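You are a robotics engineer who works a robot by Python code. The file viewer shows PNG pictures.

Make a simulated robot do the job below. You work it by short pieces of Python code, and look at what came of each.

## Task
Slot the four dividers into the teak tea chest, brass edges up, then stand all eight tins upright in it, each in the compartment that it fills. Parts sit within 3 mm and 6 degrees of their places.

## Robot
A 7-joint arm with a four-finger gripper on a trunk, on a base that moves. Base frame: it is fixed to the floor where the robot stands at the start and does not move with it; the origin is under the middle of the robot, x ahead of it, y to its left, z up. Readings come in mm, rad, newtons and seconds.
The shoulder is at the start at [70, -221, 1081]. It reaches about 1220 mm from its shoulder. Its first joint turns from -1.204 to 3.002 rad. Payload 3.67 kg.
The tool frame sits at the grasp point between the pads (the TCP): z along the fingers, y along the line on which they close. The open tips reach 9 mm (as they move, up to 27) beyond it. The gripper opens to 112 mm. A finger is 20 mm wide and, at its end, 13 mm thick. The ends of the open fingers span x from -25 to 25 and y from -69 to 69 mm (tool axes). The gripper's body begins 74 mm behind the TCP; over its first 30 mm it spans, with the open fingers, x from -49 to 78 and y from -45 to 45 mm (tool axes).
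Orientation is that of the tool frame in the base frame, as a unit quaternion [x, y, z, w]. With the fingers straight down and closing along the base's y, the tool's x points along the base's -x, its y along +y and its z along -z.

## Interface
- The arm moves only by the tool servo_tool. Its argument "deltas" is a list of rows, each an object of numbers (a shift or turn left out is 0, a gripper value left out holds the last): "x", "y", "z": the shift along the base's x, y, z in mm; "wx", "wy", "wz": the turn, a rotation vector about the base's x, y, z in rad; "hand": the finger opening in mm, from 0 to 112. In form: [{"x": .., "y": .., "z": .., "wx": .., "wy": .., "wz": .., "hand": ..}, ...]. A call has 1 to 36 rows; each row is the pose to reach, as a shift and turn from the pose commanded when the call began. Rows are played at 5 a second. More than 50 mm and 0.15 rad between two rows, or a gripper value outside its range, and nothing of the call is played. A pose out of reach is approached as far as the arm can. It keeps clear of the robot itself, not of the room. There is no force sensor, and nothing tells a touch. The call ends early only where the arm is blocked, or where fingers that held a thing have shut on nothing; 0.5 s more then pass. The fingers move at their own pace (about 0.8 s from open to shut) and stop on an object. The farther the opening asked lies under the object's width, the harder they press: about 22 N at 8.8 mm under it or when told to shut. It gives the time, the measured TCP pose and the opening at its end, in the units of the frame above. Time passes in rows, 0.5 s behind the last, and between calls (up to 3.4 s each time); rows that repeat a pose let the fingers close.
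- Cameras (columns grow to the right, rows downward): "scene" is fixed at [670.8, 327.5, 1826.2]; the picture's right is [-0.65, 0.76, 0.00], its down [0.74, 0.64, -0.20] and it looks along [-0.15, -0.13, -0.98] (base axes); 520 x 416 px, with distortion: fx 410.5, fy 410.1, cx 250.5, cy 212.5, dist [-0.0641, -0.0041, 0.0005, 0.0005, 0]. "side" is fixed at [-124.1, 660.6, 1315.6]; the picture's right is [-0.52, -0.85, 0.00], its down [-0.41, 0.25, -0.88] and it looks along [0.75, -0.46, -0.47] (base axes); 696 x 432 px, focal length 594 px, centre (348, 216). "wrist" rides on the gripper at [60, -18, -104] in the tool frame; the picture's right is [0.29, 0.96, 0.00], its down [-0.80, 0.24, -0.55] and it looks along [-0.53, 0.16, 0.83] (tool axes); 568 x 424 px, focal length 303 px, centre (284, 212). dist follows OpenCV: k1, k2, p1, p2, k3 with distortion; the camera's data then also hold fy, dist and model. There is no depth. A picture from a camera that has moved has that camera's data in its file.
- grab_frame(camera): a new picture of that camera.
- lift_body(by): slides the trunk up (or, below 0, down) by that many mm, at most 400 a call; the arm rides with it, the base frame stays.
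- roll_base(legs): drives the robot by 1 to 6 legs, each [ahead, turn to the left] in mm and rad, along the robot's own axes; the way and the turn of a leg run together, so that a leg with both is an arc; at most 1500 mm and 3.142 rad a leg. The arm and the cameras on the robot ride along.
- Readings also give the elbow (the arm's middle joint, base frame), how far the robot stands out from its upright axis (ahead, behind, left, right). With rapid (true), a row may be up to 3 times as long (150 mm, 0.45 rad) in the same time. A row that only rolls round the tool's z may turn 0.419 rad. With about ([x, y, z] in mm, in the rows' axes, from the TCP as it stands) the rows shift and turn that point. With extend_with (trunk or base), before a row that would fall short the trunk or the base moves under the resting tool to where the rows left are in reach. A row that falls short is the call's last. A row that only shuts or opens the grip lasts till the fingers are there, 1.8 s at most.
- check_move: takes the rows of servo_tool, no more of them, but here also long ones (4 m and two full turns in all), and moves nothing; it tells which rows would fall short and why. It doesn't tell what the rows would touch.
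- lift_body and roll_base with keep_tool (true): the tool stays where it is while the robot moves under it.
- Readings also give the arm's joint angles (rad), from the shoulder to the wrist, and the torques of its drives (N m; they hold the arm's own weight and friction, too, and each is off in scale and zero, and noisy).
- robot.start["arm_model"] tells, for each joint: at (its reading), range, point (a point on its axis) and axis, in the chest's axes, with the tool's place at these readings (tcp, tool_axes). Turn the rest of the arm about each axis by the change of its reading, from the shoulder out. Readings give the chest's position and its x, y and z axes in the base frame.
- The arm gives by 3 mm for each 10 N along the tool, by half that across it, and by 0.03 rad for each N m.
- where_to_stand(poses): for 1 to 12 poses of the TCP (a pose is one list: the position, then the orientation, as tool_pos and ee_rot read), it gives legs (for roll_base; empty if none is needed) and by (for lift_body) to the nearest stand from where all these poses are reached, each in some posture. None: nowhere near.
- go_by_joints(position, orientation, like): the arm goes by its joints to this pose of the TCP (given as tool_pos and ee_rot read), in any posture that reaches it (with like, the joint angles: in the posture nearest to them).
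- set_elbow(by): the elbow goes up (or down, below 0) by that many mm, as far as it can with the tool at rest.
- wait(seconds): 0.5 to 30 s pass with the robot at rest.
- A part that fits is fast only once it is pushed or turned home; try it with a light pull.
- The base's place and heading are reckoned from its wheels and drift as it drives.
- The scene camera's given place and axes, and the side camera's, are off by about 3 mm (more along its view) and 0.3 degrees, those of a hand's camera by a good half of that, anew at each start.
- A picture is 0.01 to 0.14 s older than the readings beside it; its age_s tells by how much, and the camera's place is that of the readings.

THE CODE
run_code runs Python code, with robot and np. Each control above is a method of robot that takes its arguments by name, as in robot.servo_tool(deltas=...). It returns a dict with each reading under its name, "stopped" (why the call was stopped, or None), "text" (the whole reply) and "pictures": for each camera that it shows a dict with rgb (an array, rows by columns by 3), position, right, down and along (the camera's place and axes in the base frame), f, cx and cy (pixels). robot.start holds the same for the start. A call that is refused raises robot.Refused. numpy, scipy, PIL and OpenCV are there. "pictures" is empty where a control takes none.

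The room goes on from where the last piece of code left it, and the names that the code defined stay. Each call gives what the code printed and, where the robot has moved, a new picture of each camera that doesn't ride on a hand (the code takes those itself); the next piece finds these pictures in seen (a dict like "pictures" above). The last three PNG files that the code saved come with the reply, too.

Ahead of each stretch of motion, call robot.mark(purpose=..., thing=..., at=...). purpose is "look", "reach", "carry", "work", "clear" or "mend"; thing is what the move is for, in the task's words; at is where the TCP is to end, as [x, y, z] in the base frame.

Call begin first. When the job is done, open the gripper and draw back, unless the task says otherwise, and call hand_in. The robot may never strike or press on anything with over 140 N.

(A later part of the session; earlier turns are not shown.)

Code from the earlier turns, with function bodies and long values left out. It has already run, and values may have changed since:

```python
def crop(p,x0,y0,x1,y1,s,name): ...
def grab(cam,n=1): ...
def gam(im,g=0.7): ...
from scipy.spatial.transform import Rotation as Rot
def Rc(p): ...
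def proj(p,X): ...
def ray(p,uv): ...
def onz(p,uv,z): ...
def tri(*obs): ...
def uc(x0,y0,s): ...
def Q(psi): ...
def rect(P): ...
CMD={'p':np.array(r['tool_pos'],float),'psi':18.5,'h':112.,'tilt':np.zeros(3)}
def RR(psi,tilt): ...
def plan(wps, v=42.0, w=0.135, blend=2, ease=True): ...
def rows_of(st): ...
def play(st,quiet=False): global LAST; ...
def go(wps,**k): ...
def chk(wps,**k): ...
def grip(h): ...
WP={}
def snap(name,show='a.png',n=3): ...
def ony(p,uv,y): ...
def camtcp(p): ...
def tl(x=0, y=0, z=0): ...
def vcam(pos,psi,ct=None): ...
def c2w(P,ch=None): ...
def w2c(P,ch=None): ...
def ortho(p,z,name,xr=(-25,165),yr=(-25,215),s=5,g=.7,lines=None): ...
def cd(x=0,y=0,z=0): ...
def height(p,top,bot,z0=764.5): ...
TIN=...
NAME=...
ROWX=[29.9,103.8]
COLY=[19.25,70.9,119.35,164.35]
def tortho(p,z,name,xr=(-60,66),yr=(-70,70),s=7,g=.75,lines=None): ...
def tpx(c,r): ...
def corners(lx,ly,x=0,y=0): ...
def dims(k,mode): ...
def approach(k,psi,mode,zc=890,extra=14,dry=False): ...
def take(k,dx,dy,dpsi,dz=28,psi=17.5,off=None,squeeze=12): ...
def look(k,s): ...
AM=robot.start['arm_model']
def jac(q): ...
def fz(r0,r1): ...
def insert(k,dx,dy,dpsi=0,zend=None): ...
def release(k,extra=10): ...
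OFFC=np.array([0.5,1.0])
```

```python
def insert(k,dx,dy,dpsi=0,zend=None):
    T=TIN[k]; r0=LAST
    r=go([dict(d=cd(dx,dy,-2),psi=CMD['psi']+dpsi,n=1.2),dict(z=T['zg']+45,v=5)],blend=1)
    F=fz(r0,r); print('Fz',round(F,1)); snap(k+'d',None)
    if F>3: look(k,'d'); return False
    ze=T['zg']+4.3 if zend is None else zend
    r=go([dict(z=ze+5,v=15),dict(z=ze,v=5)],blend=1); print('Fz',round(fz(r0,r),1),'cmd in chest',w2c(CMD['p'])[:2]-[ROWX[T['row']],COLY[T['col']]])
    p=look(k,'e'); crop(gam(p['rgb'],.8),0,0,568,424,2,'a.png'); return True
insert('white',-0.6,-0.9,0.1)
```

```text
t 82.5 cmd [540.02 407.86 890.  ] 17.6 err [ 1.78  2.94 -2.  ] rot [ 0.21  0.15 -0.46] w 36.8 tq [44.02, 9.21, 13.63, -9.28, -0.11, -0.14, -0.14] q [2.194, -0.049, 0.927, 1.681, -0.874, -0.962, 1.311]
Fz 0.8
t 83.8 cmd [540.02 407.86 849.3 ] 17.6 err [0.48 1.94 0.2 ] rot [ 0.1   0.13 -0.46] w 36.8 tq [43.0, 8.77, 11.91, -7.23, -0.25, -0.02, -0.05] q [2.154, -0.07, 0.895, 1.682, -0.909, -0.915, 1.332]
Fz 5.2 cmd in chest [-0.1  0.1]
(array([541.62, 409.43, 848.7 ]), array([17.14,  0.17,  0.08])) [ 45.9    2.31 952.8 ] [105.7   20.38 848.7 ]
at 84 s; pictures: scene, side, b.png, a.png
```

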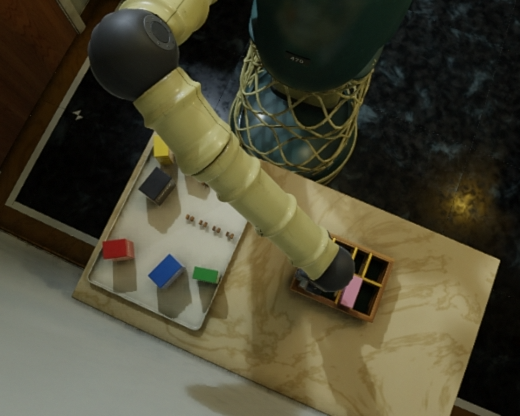

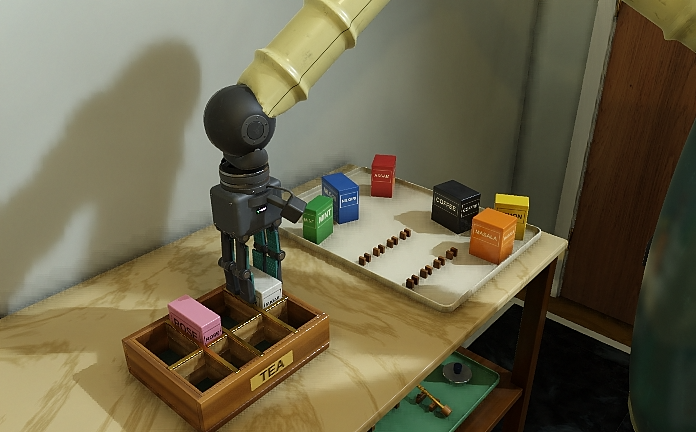

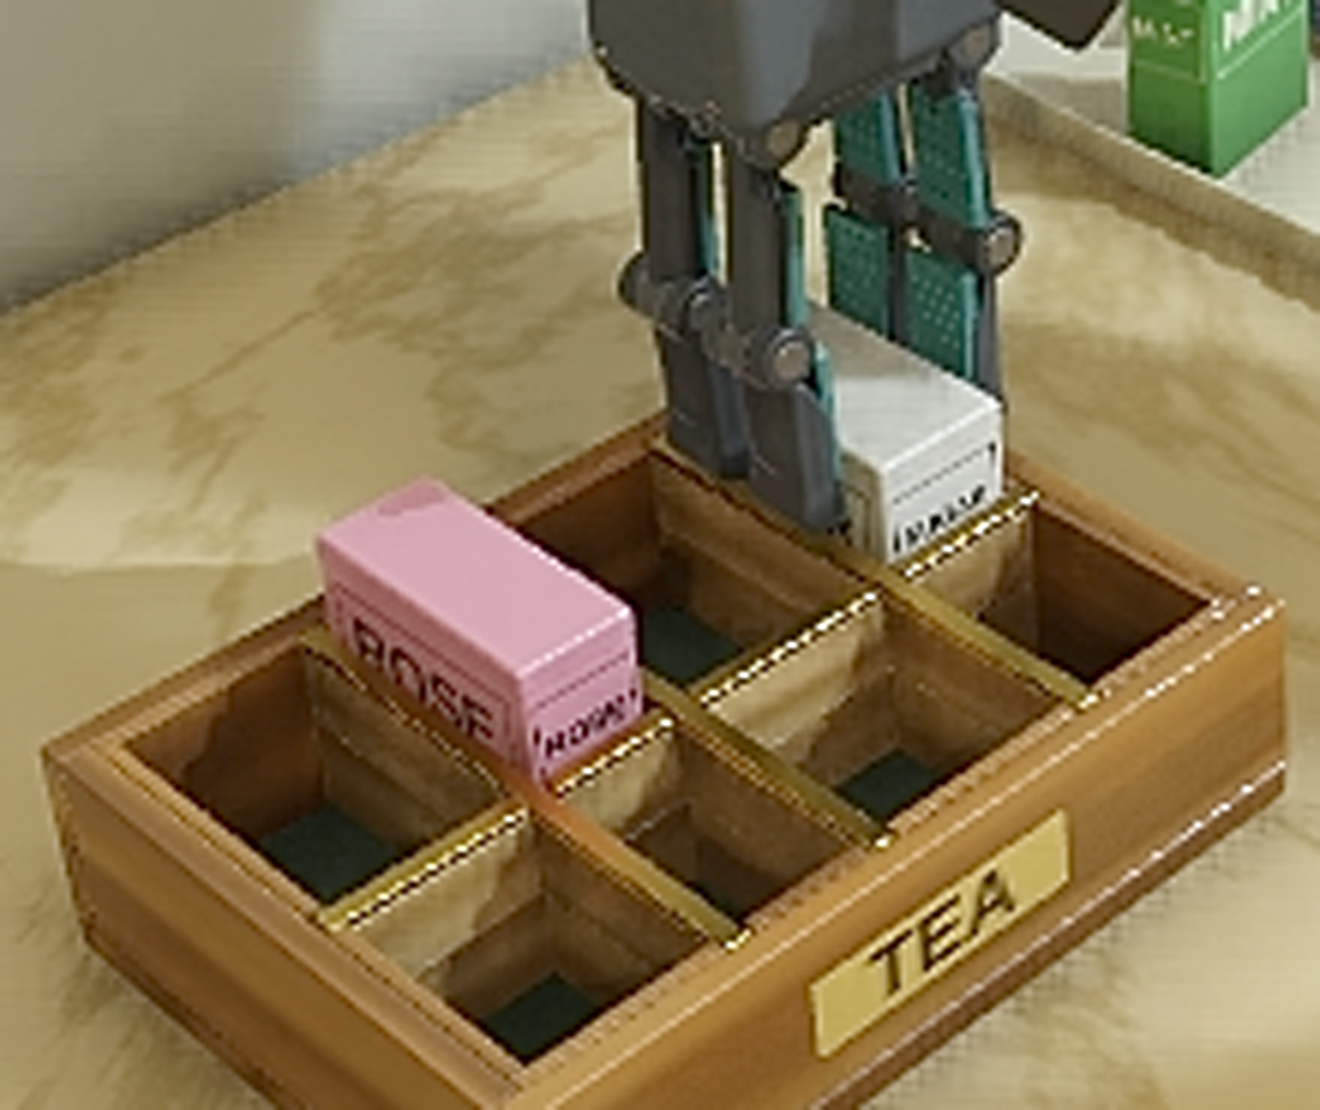

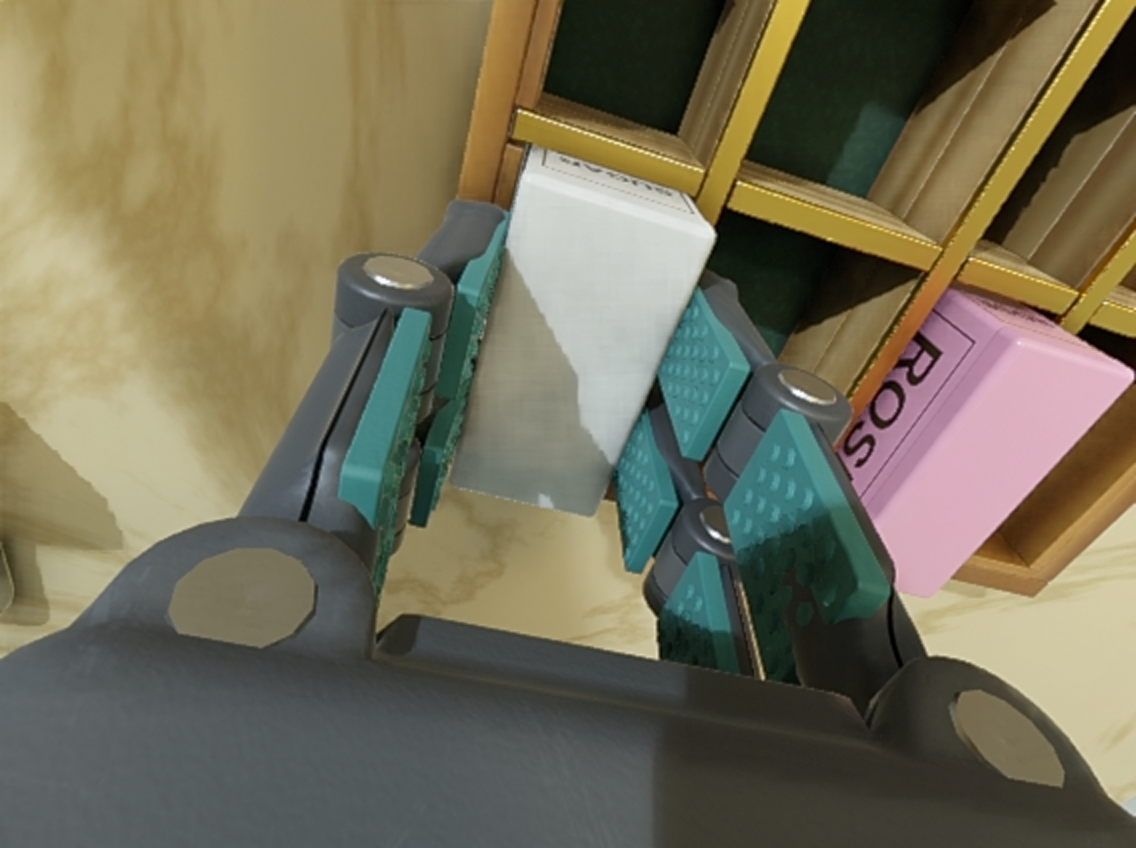

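```python
release('white')
for T in TIN.values(): T['l']+=0.4; T['w']+=0.3
print(approach('black',93.6,'L',dry=True))
approach('black',93.6,'L',extra=13)
```

```text
t 84.5 cmd [540.02 407.86 849.3 ] 17.6 err [ 0.08  1.64 -0.4 ] rot [ 0.17  0.37 -0.11] w 46.4 tq [44.83, 9.51, 13.05, -8.03, -0.2, -0.05, -0.13] q [2.152, -0.07, 0.895, 1.682, -0.911, -0.913, 1.325]
every row is in reach
t 88.0 cmd [619.  -31.5 874. ] 93.6 err [ 0.4  4.  -1.4] rot [-0.41  0.23 -0.2 ] w 86.2 tq [33.68, -15.16, 15.88, -3.01, -0.18, -0.02, -0.05] q [2.3, 0.848, 0.726, 2.225, -1.328, -1.112, -0.19]
(array([619.69, -28.71, 872.26]), array([93.42,  0.15, -0.29]))
at 88 s; pictures: scene, side, a.png, b.png
```

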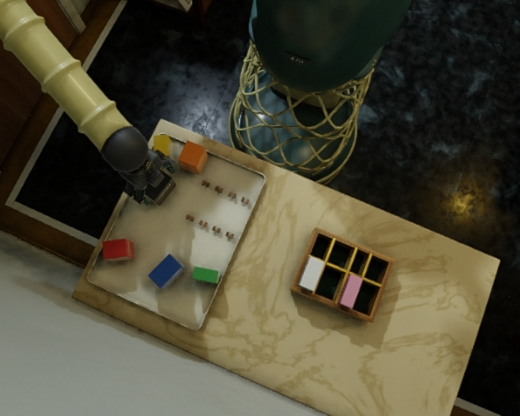

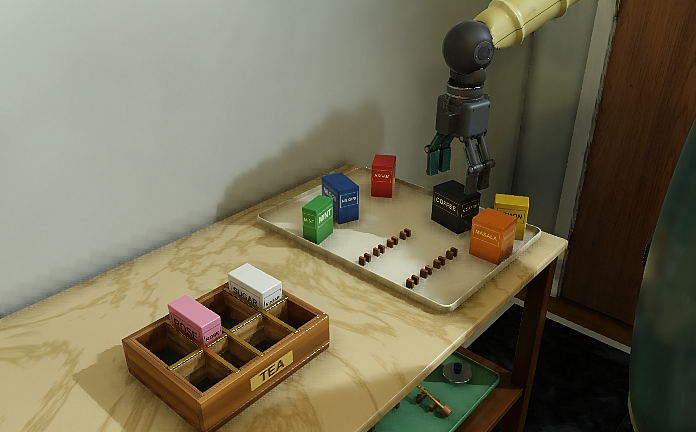

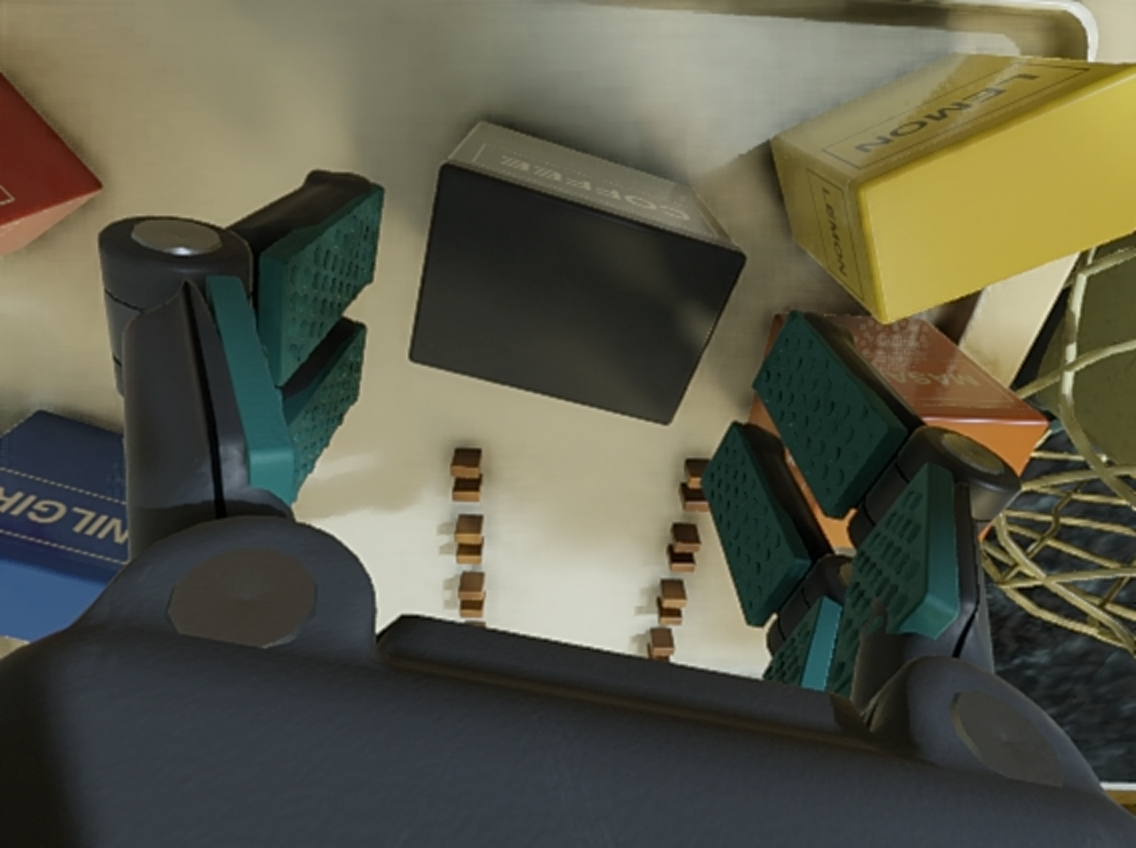

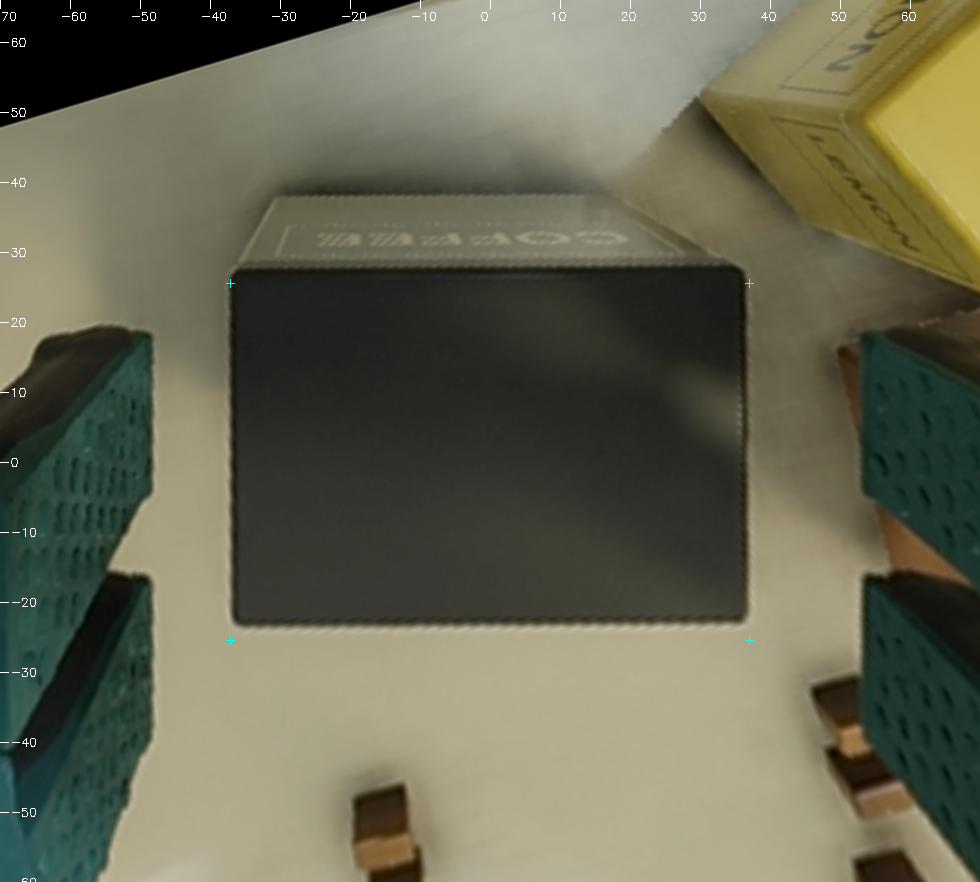

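```python
def take(k,dx,dy,dpsi,dz=28,psi=17.5,off=None,squeeze=12):
    T=TIN[k]; lx,ly=dims(k,T['mode'])
    go([dict(d=tl(dx,dy,8),psi=CMD['psi']+dpsi,v=14),dict(d=[0,0,8-dz],v=22)],blend=1.2)
    r=grip(ly-squeeze); T['zg']=CMD['p'][2]; T['wg']=r['width']
    snap(k+'b',None)
    if abs(r['width']-ly)>3: print('odd width'); return
    o=OFFC if off is None else off
    t=c2w([ROWX[T['row']]+o[0],COLY[T['col']]+o[1],T['zg']+59])
    robot.mark(purpose='carry',thing=NAME[k],at=[t[0],t[1],T['zg']+4])
    zc=T['zg']+108
    go([dict(z=zc,v=34),dict(p=[t[0],t[1],zc],psi=psi),dict(p=t,v=15)],blend=1.5)
    look(k,'c')
OFFC=np.array([0.0,0.4])
take('black',2.5,0.3,0.35,dz=33,psi=107.5)
tortho(WP['blackc'],5,'c.png',lines=corners(51,74))
```

```text
t 89.0 cmd [618.86 -34.01 841.  ] 93.95 err [ 0.64  1.71 -1.2 ] rot [-0.08 -0.08 -0.3 ] w 86.2 tq [34.75, -14.61, 15.62, -2.02, -0.15, -0.21, -0.09] q [2.264, 0.841, 0.689, 2.227, -1.386, -1.059, -0.175]
t 89.6 cmd [618.86 -34.01 841.  ] 93.95 err [ 0.84  1.31 -1.3 ] rot [-0.  -0.  -0.3] w 74.1 tq [33.31, -15.47, 15.97, -1.75, 0.09, 0.04, -0.07] q [2.264, 0.841, 0.689, 2.227, -1.388, -1.059, -0.176]
t 94.2 cmd [524.67 457.48 900.  ] 107.5 err [ 0.53  3.42 -2.  ] rot [ 0.02 -0.16 -0.09] w 74.1 tq [46.67, 8.83, 16.75, -7.48, -0.08, -0.21, -0.09] q [2.061, -0.059, 1.098, 1.58, -1.033, -1.126, -0.157]
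(array([526.52, 459.24, 897.72]), array([107.38,  -0.18,   0.03])) [ 123.85   12.49 1001.8 ] [106.09  72.42 897.72]
at 94 s; pictures: scene, side, a.png, b.png, c.png
```

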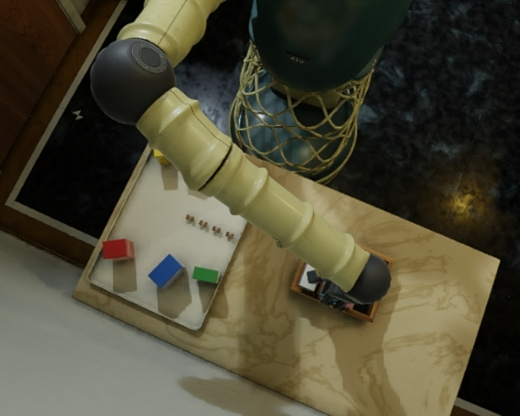

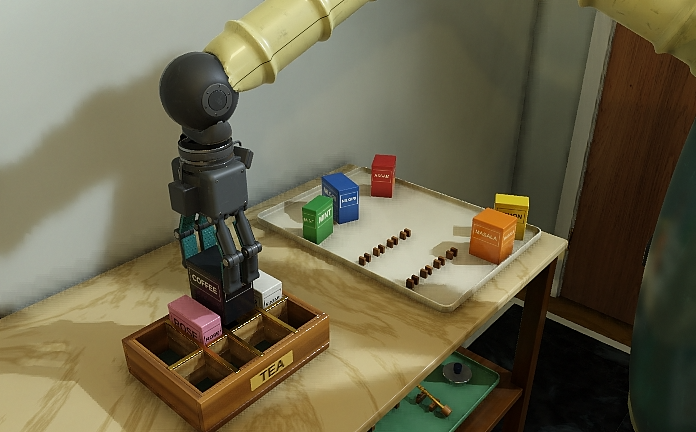

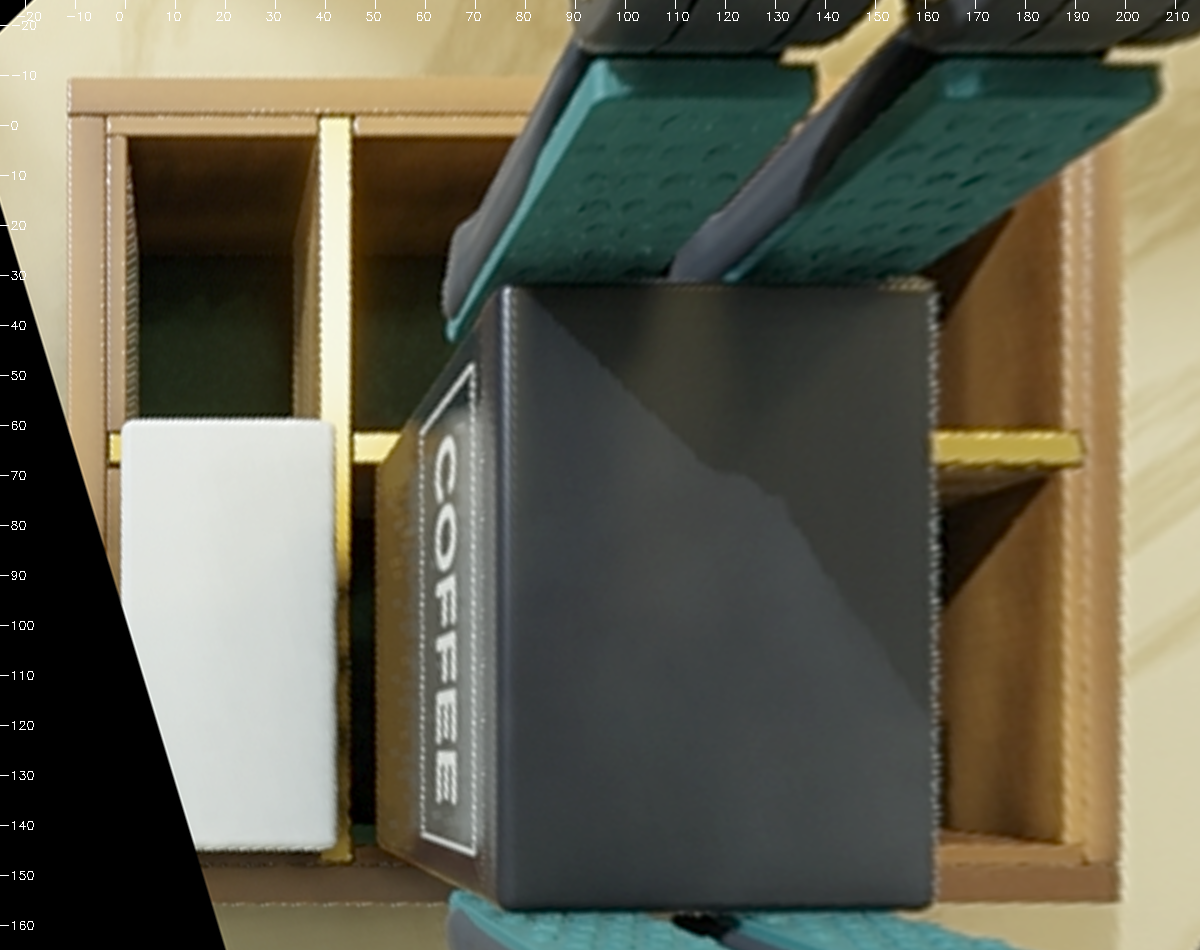

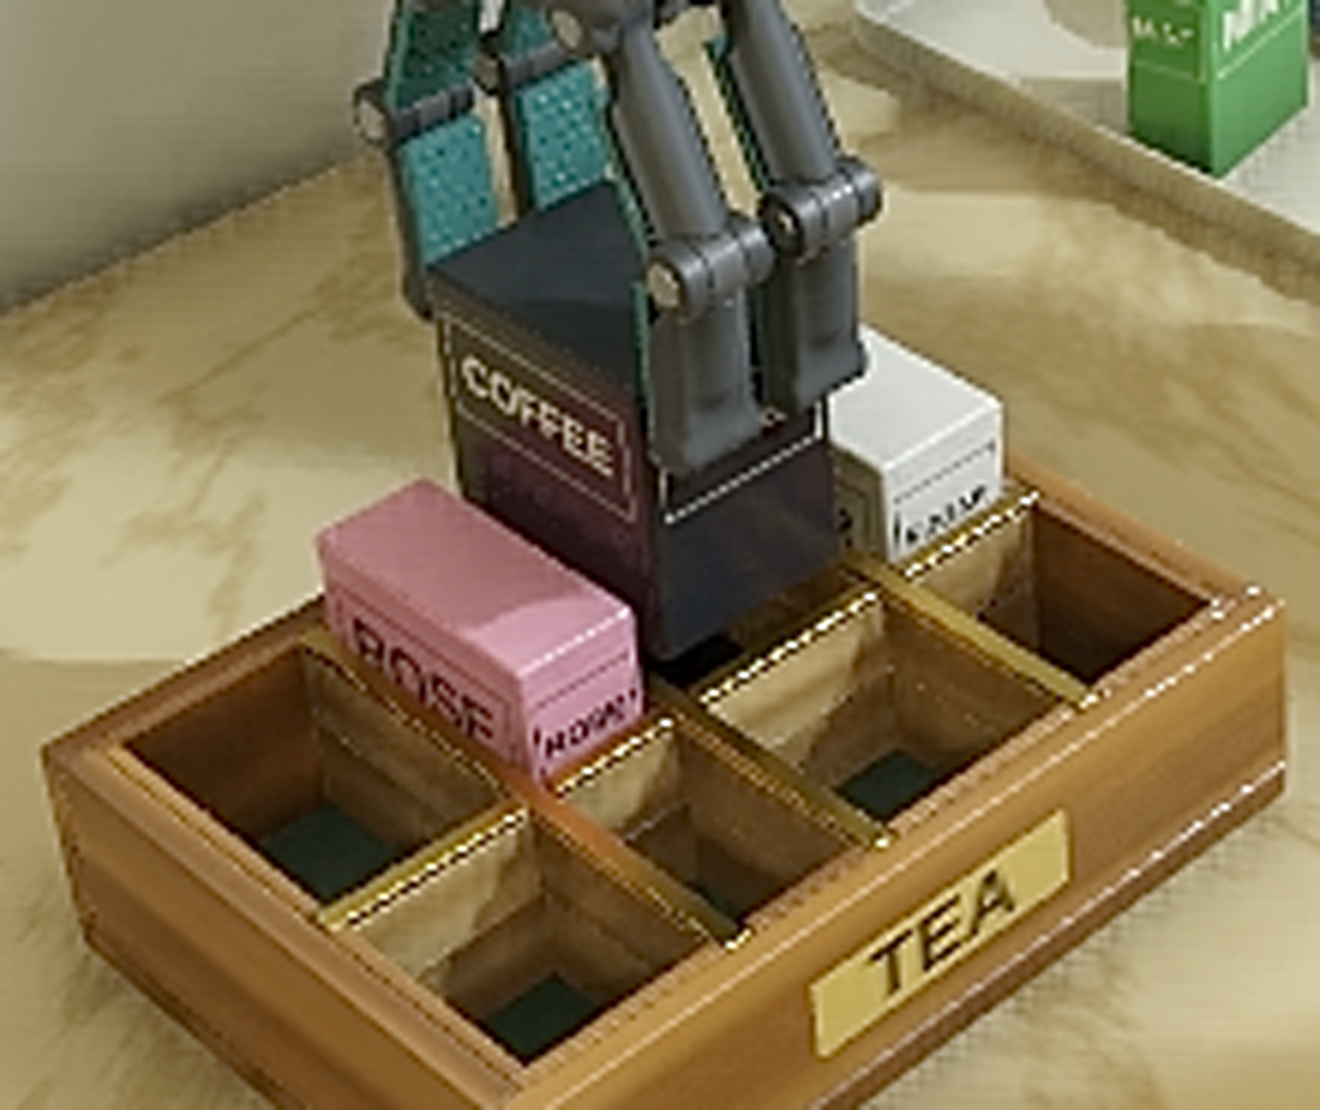

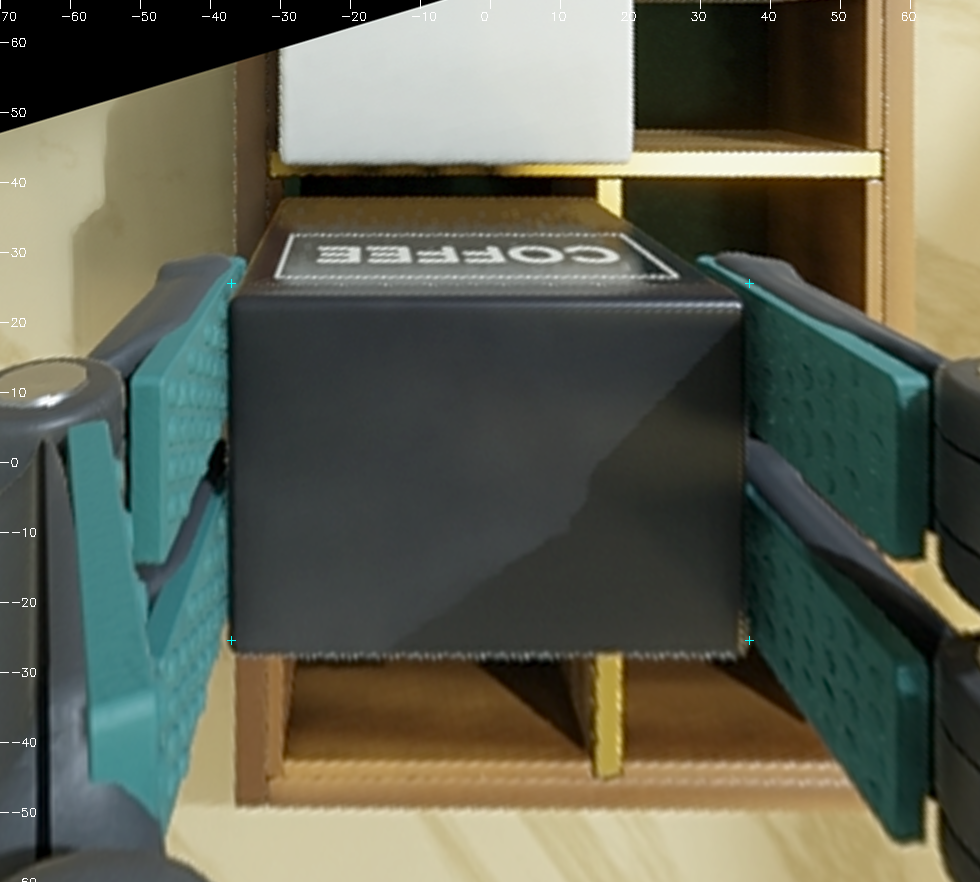

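```python
def insert(k,dx,dy,dpsi=0,zend=None):
    T=TIN[k]; r0=LAST
    r=go([dict(d=cd(dx,dy,-2),psi=CMD['psi']+dpsi,n=max(1.2,np.hypot(dx,dy)*.6)),dict(z=T['zg']+45,v=5)],blend=1)
    F=fz(r0,r); print('Fz',round(F,1)); snap(k+'d',None)
    if F>3: look(k,'d'); return False
    ze=T['zg']+4.3 if zend is None else zend
    r=go([dict(z=ze+5,v=15),dict(z=ze,v=5)],blend=1); print('Fz',round(fz(r0,r),1),'cmd in chest',w2c(CMD['p'])[:2]-[ROWX[T['row']],COLY[T['col']]])
    p=look(k,'e'); crop(gam(p['rgb'],.8),0,0,568,424,2,'a.png'); return True
insert('black',-0.5,-2.6,-0.05)
```

```text
t 95.4 cmd [524.96 454.85 886.  ] 107.45 err [ 0.54  1.75 -1.1 ] rot [ 0.05 -0.32 -0.04] w 74.1 tq [46.71, 8.46, 16.61, -7.36, -0.24, -0.24, -0.07] q [2.053, -0.059, 1.08, 1.59, -1.042, -1.103, -0.152]
Fz 0.3
t 96.6 cmd [524.96 454.85 845.3 ] 107.45 err [ 1.14  1.65 -0.3 ] rot [ 0.02 -0.16 -0.04] w 74.1 tq [44.85, 6.33, 14.41, -5.92, -0.24, -0.33, -0.08] q [2.014, -0.075, 1.049, 1.592, -1.073, -1.061, -0.138]
Fz 5.4 cmd in chest [-0.5 -2.2]
(array([526.76, 455.96, 845.9 ]), array([107.28,  -0.09,   0.17])) [123.07   8.97 949.8 ] [105.34  69.22 845.9 ]
at 97 s; pictures: scene, side, b.png, a.png
```

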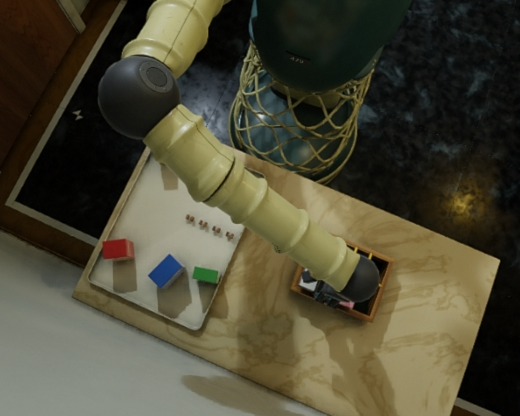

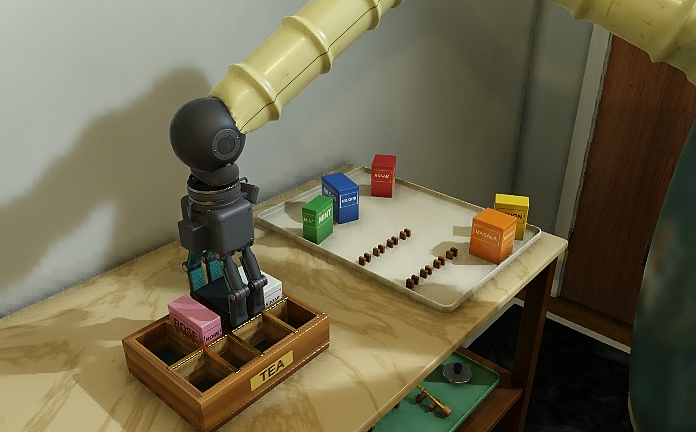

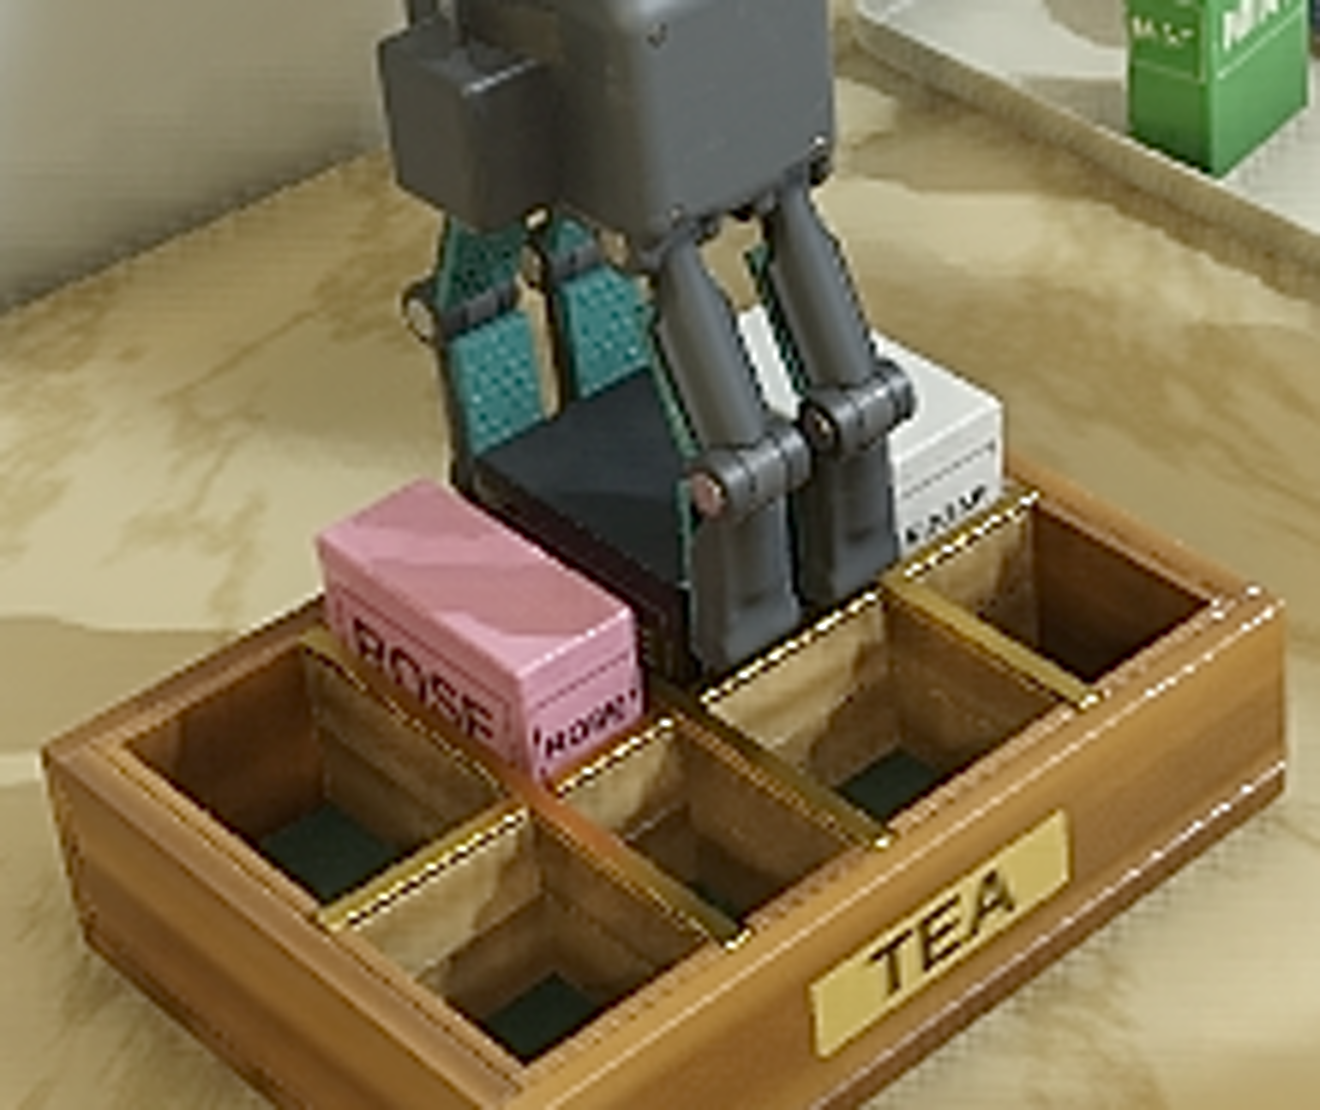

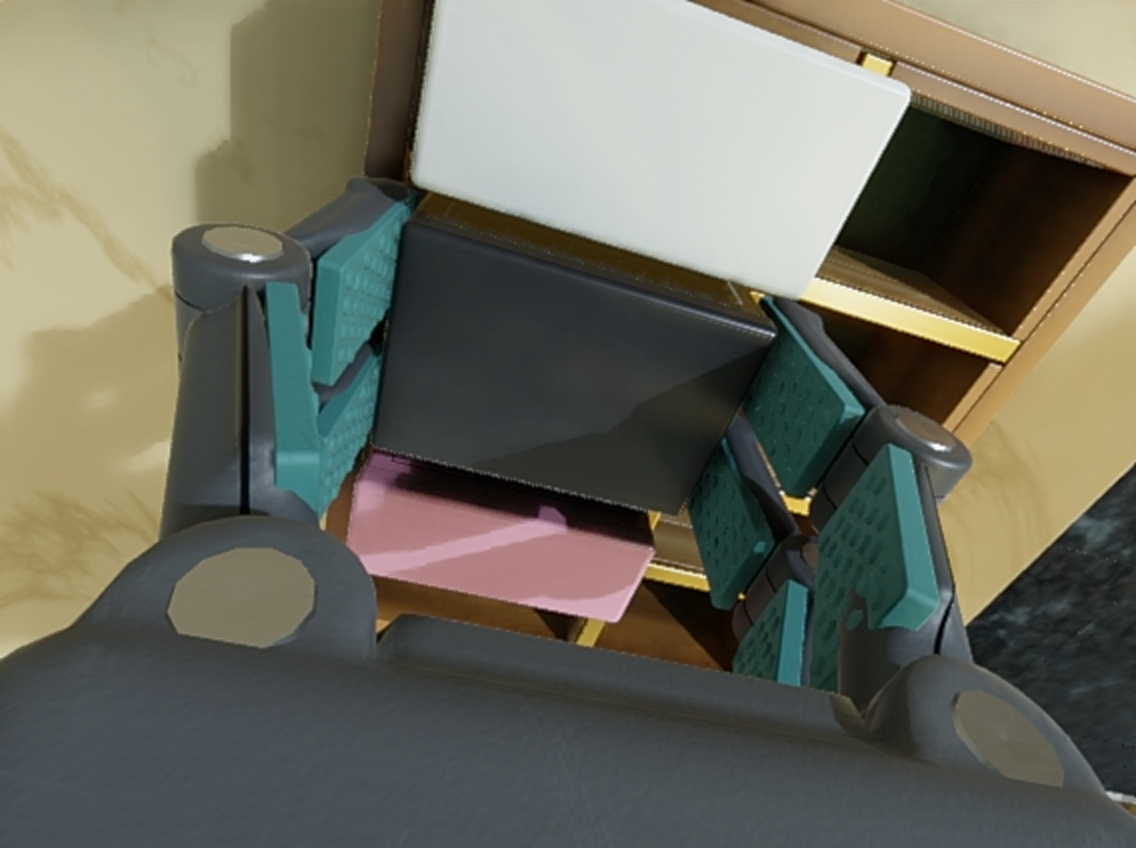

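```python
release('black')
print(approach('blue',86.8,'L',dry=True))
approach('blue',86.8,'L',extra=13)
```

```text
t 97.3 cmd [524.96 454.85 845.3 ] 107.45 err [ 2.44  0.75 -1.8 ] rot [ 0.02 -0.16 -0.04] w 83.7 tq [46.32, 7.02, 15.96, -6.35, -0.21, -0.08, -0.03] q [2.012, -0.075, 1.045, 1.592, -1.075, -1.059, -0.138]
every row is in reach
t 100.6 cmd [762. 133. 874.] 86.8 err [ 0.3  1.5 -1. ] rot [-0.08 -0.08 -0.04] w 86.7 tq [47.63, -6.86, 17.37, -6.46, -0.05, -0.24, -0.12] q [2.114, 0.497, 0.834, 1.735, -1.126, -1.093, -0.244]
(array([761.19, 133.28, 872.41]), array([86.92, -0.13, -0.06]))
at 101 s; pictures: scene, side, a.png, b.png
```

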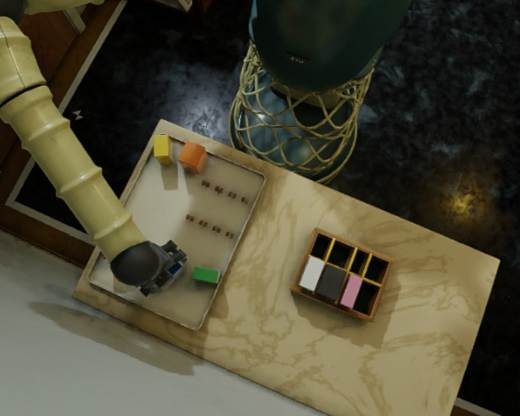

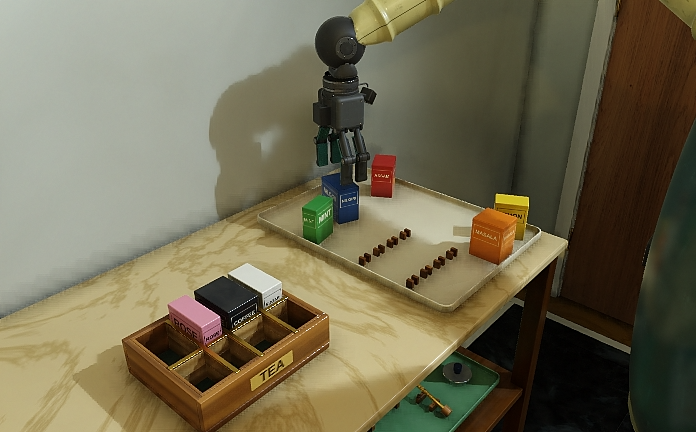

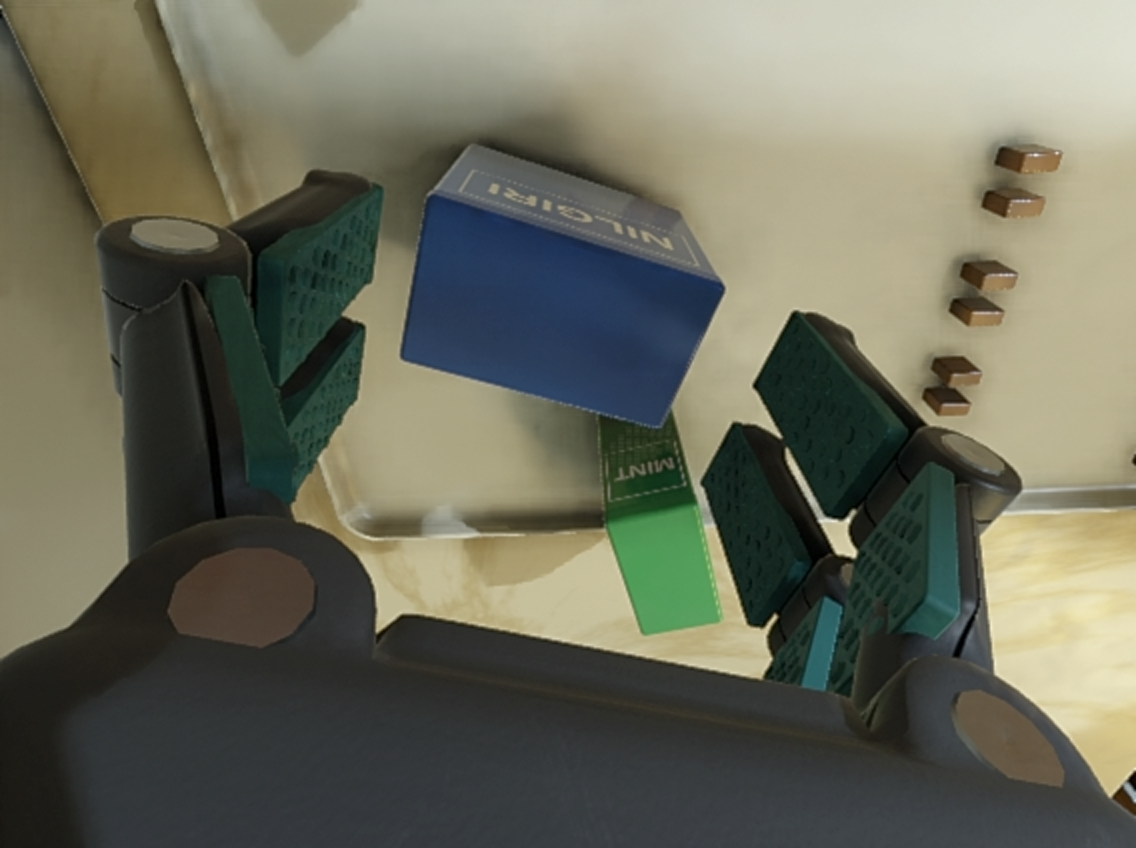

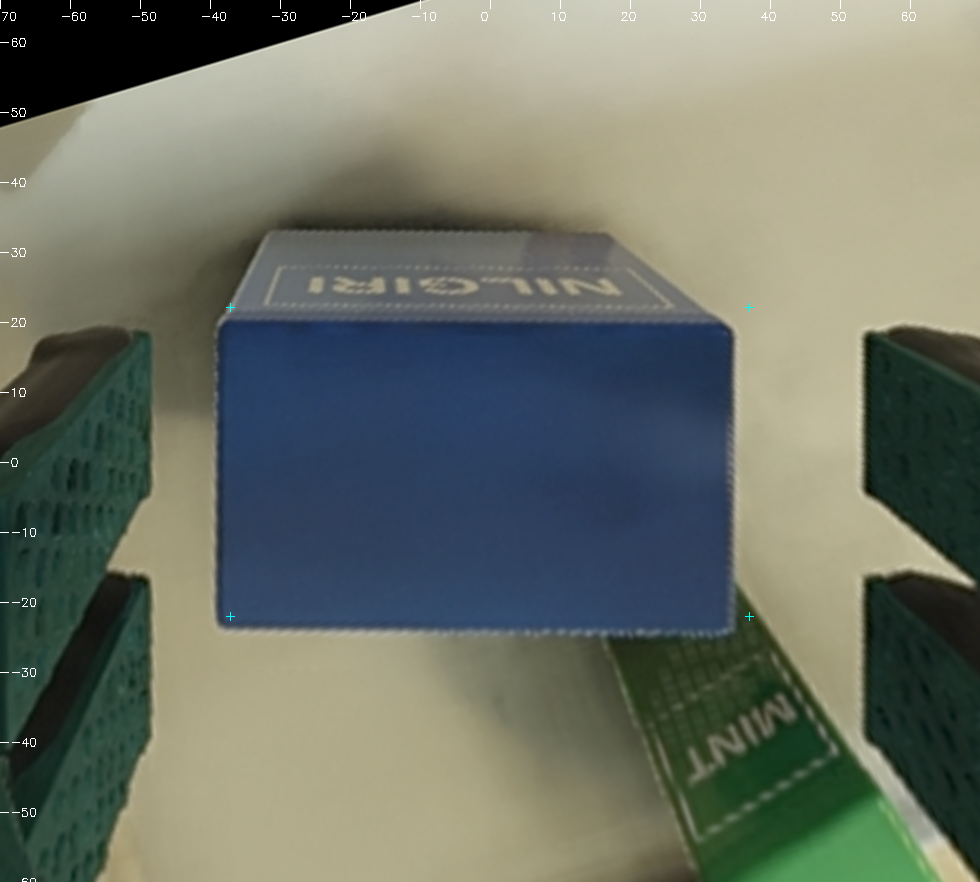

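```python
OFFC=np.array([-0.3,0.2])
take('blue',-2.2,-1.5,-0.45,dz=33,psi=107.45)
tortho(WP['bluec'],5,'c.png',lines=corners(44,74))
```

```text
t 101.7 cmd [763.62 135.11 841.  ] 86.35 err [ 0.18  2.09 -0.5 ] rot [-0.08 -0.08  0.  ] w 86.7 tq [48.09, -5.51, 16.69, -5.99, -0.09, -0.07, -0.07] q [2.072, 0.485, 0.822, 1.726, -1.155, -1.058, -0.222]
t 102.2 cmd [763.62 135.11 841.  ] 86.35 err [ 0.58  1.99 -0.7 ] rot [-0.08 -0.08  0.  ] w 73.9 tq [48.05, -5.35, 16.43, -5.3, -0.18, -0.01, -0.05] q [2.072, 0.485, 0.822, 1.726, -1.155, -1.058, -0.223]
t 106.8 cmd [496.65 546.43 900.  ] 107.45 err [ 1.65  1.67 -2.3 ] rot [ 0.09 -0.07 -0.3 ] w 73.9 tq [46.33, 12.0, 16.05, -8.13, -0.18, -0.07, -0.07] q [2.026, -0.225, 1.117, 1.368, -0.976, -1.173, -0.183]
(array([500.27, 548.51, 898.32]), array([107.35,  -0.14,   0.11])) [ 125.33  105.35 1002.3 ] [107.57 165.46 898.32]
at 107 s; pictures: scene, side, a.png, b.png, c.png
```

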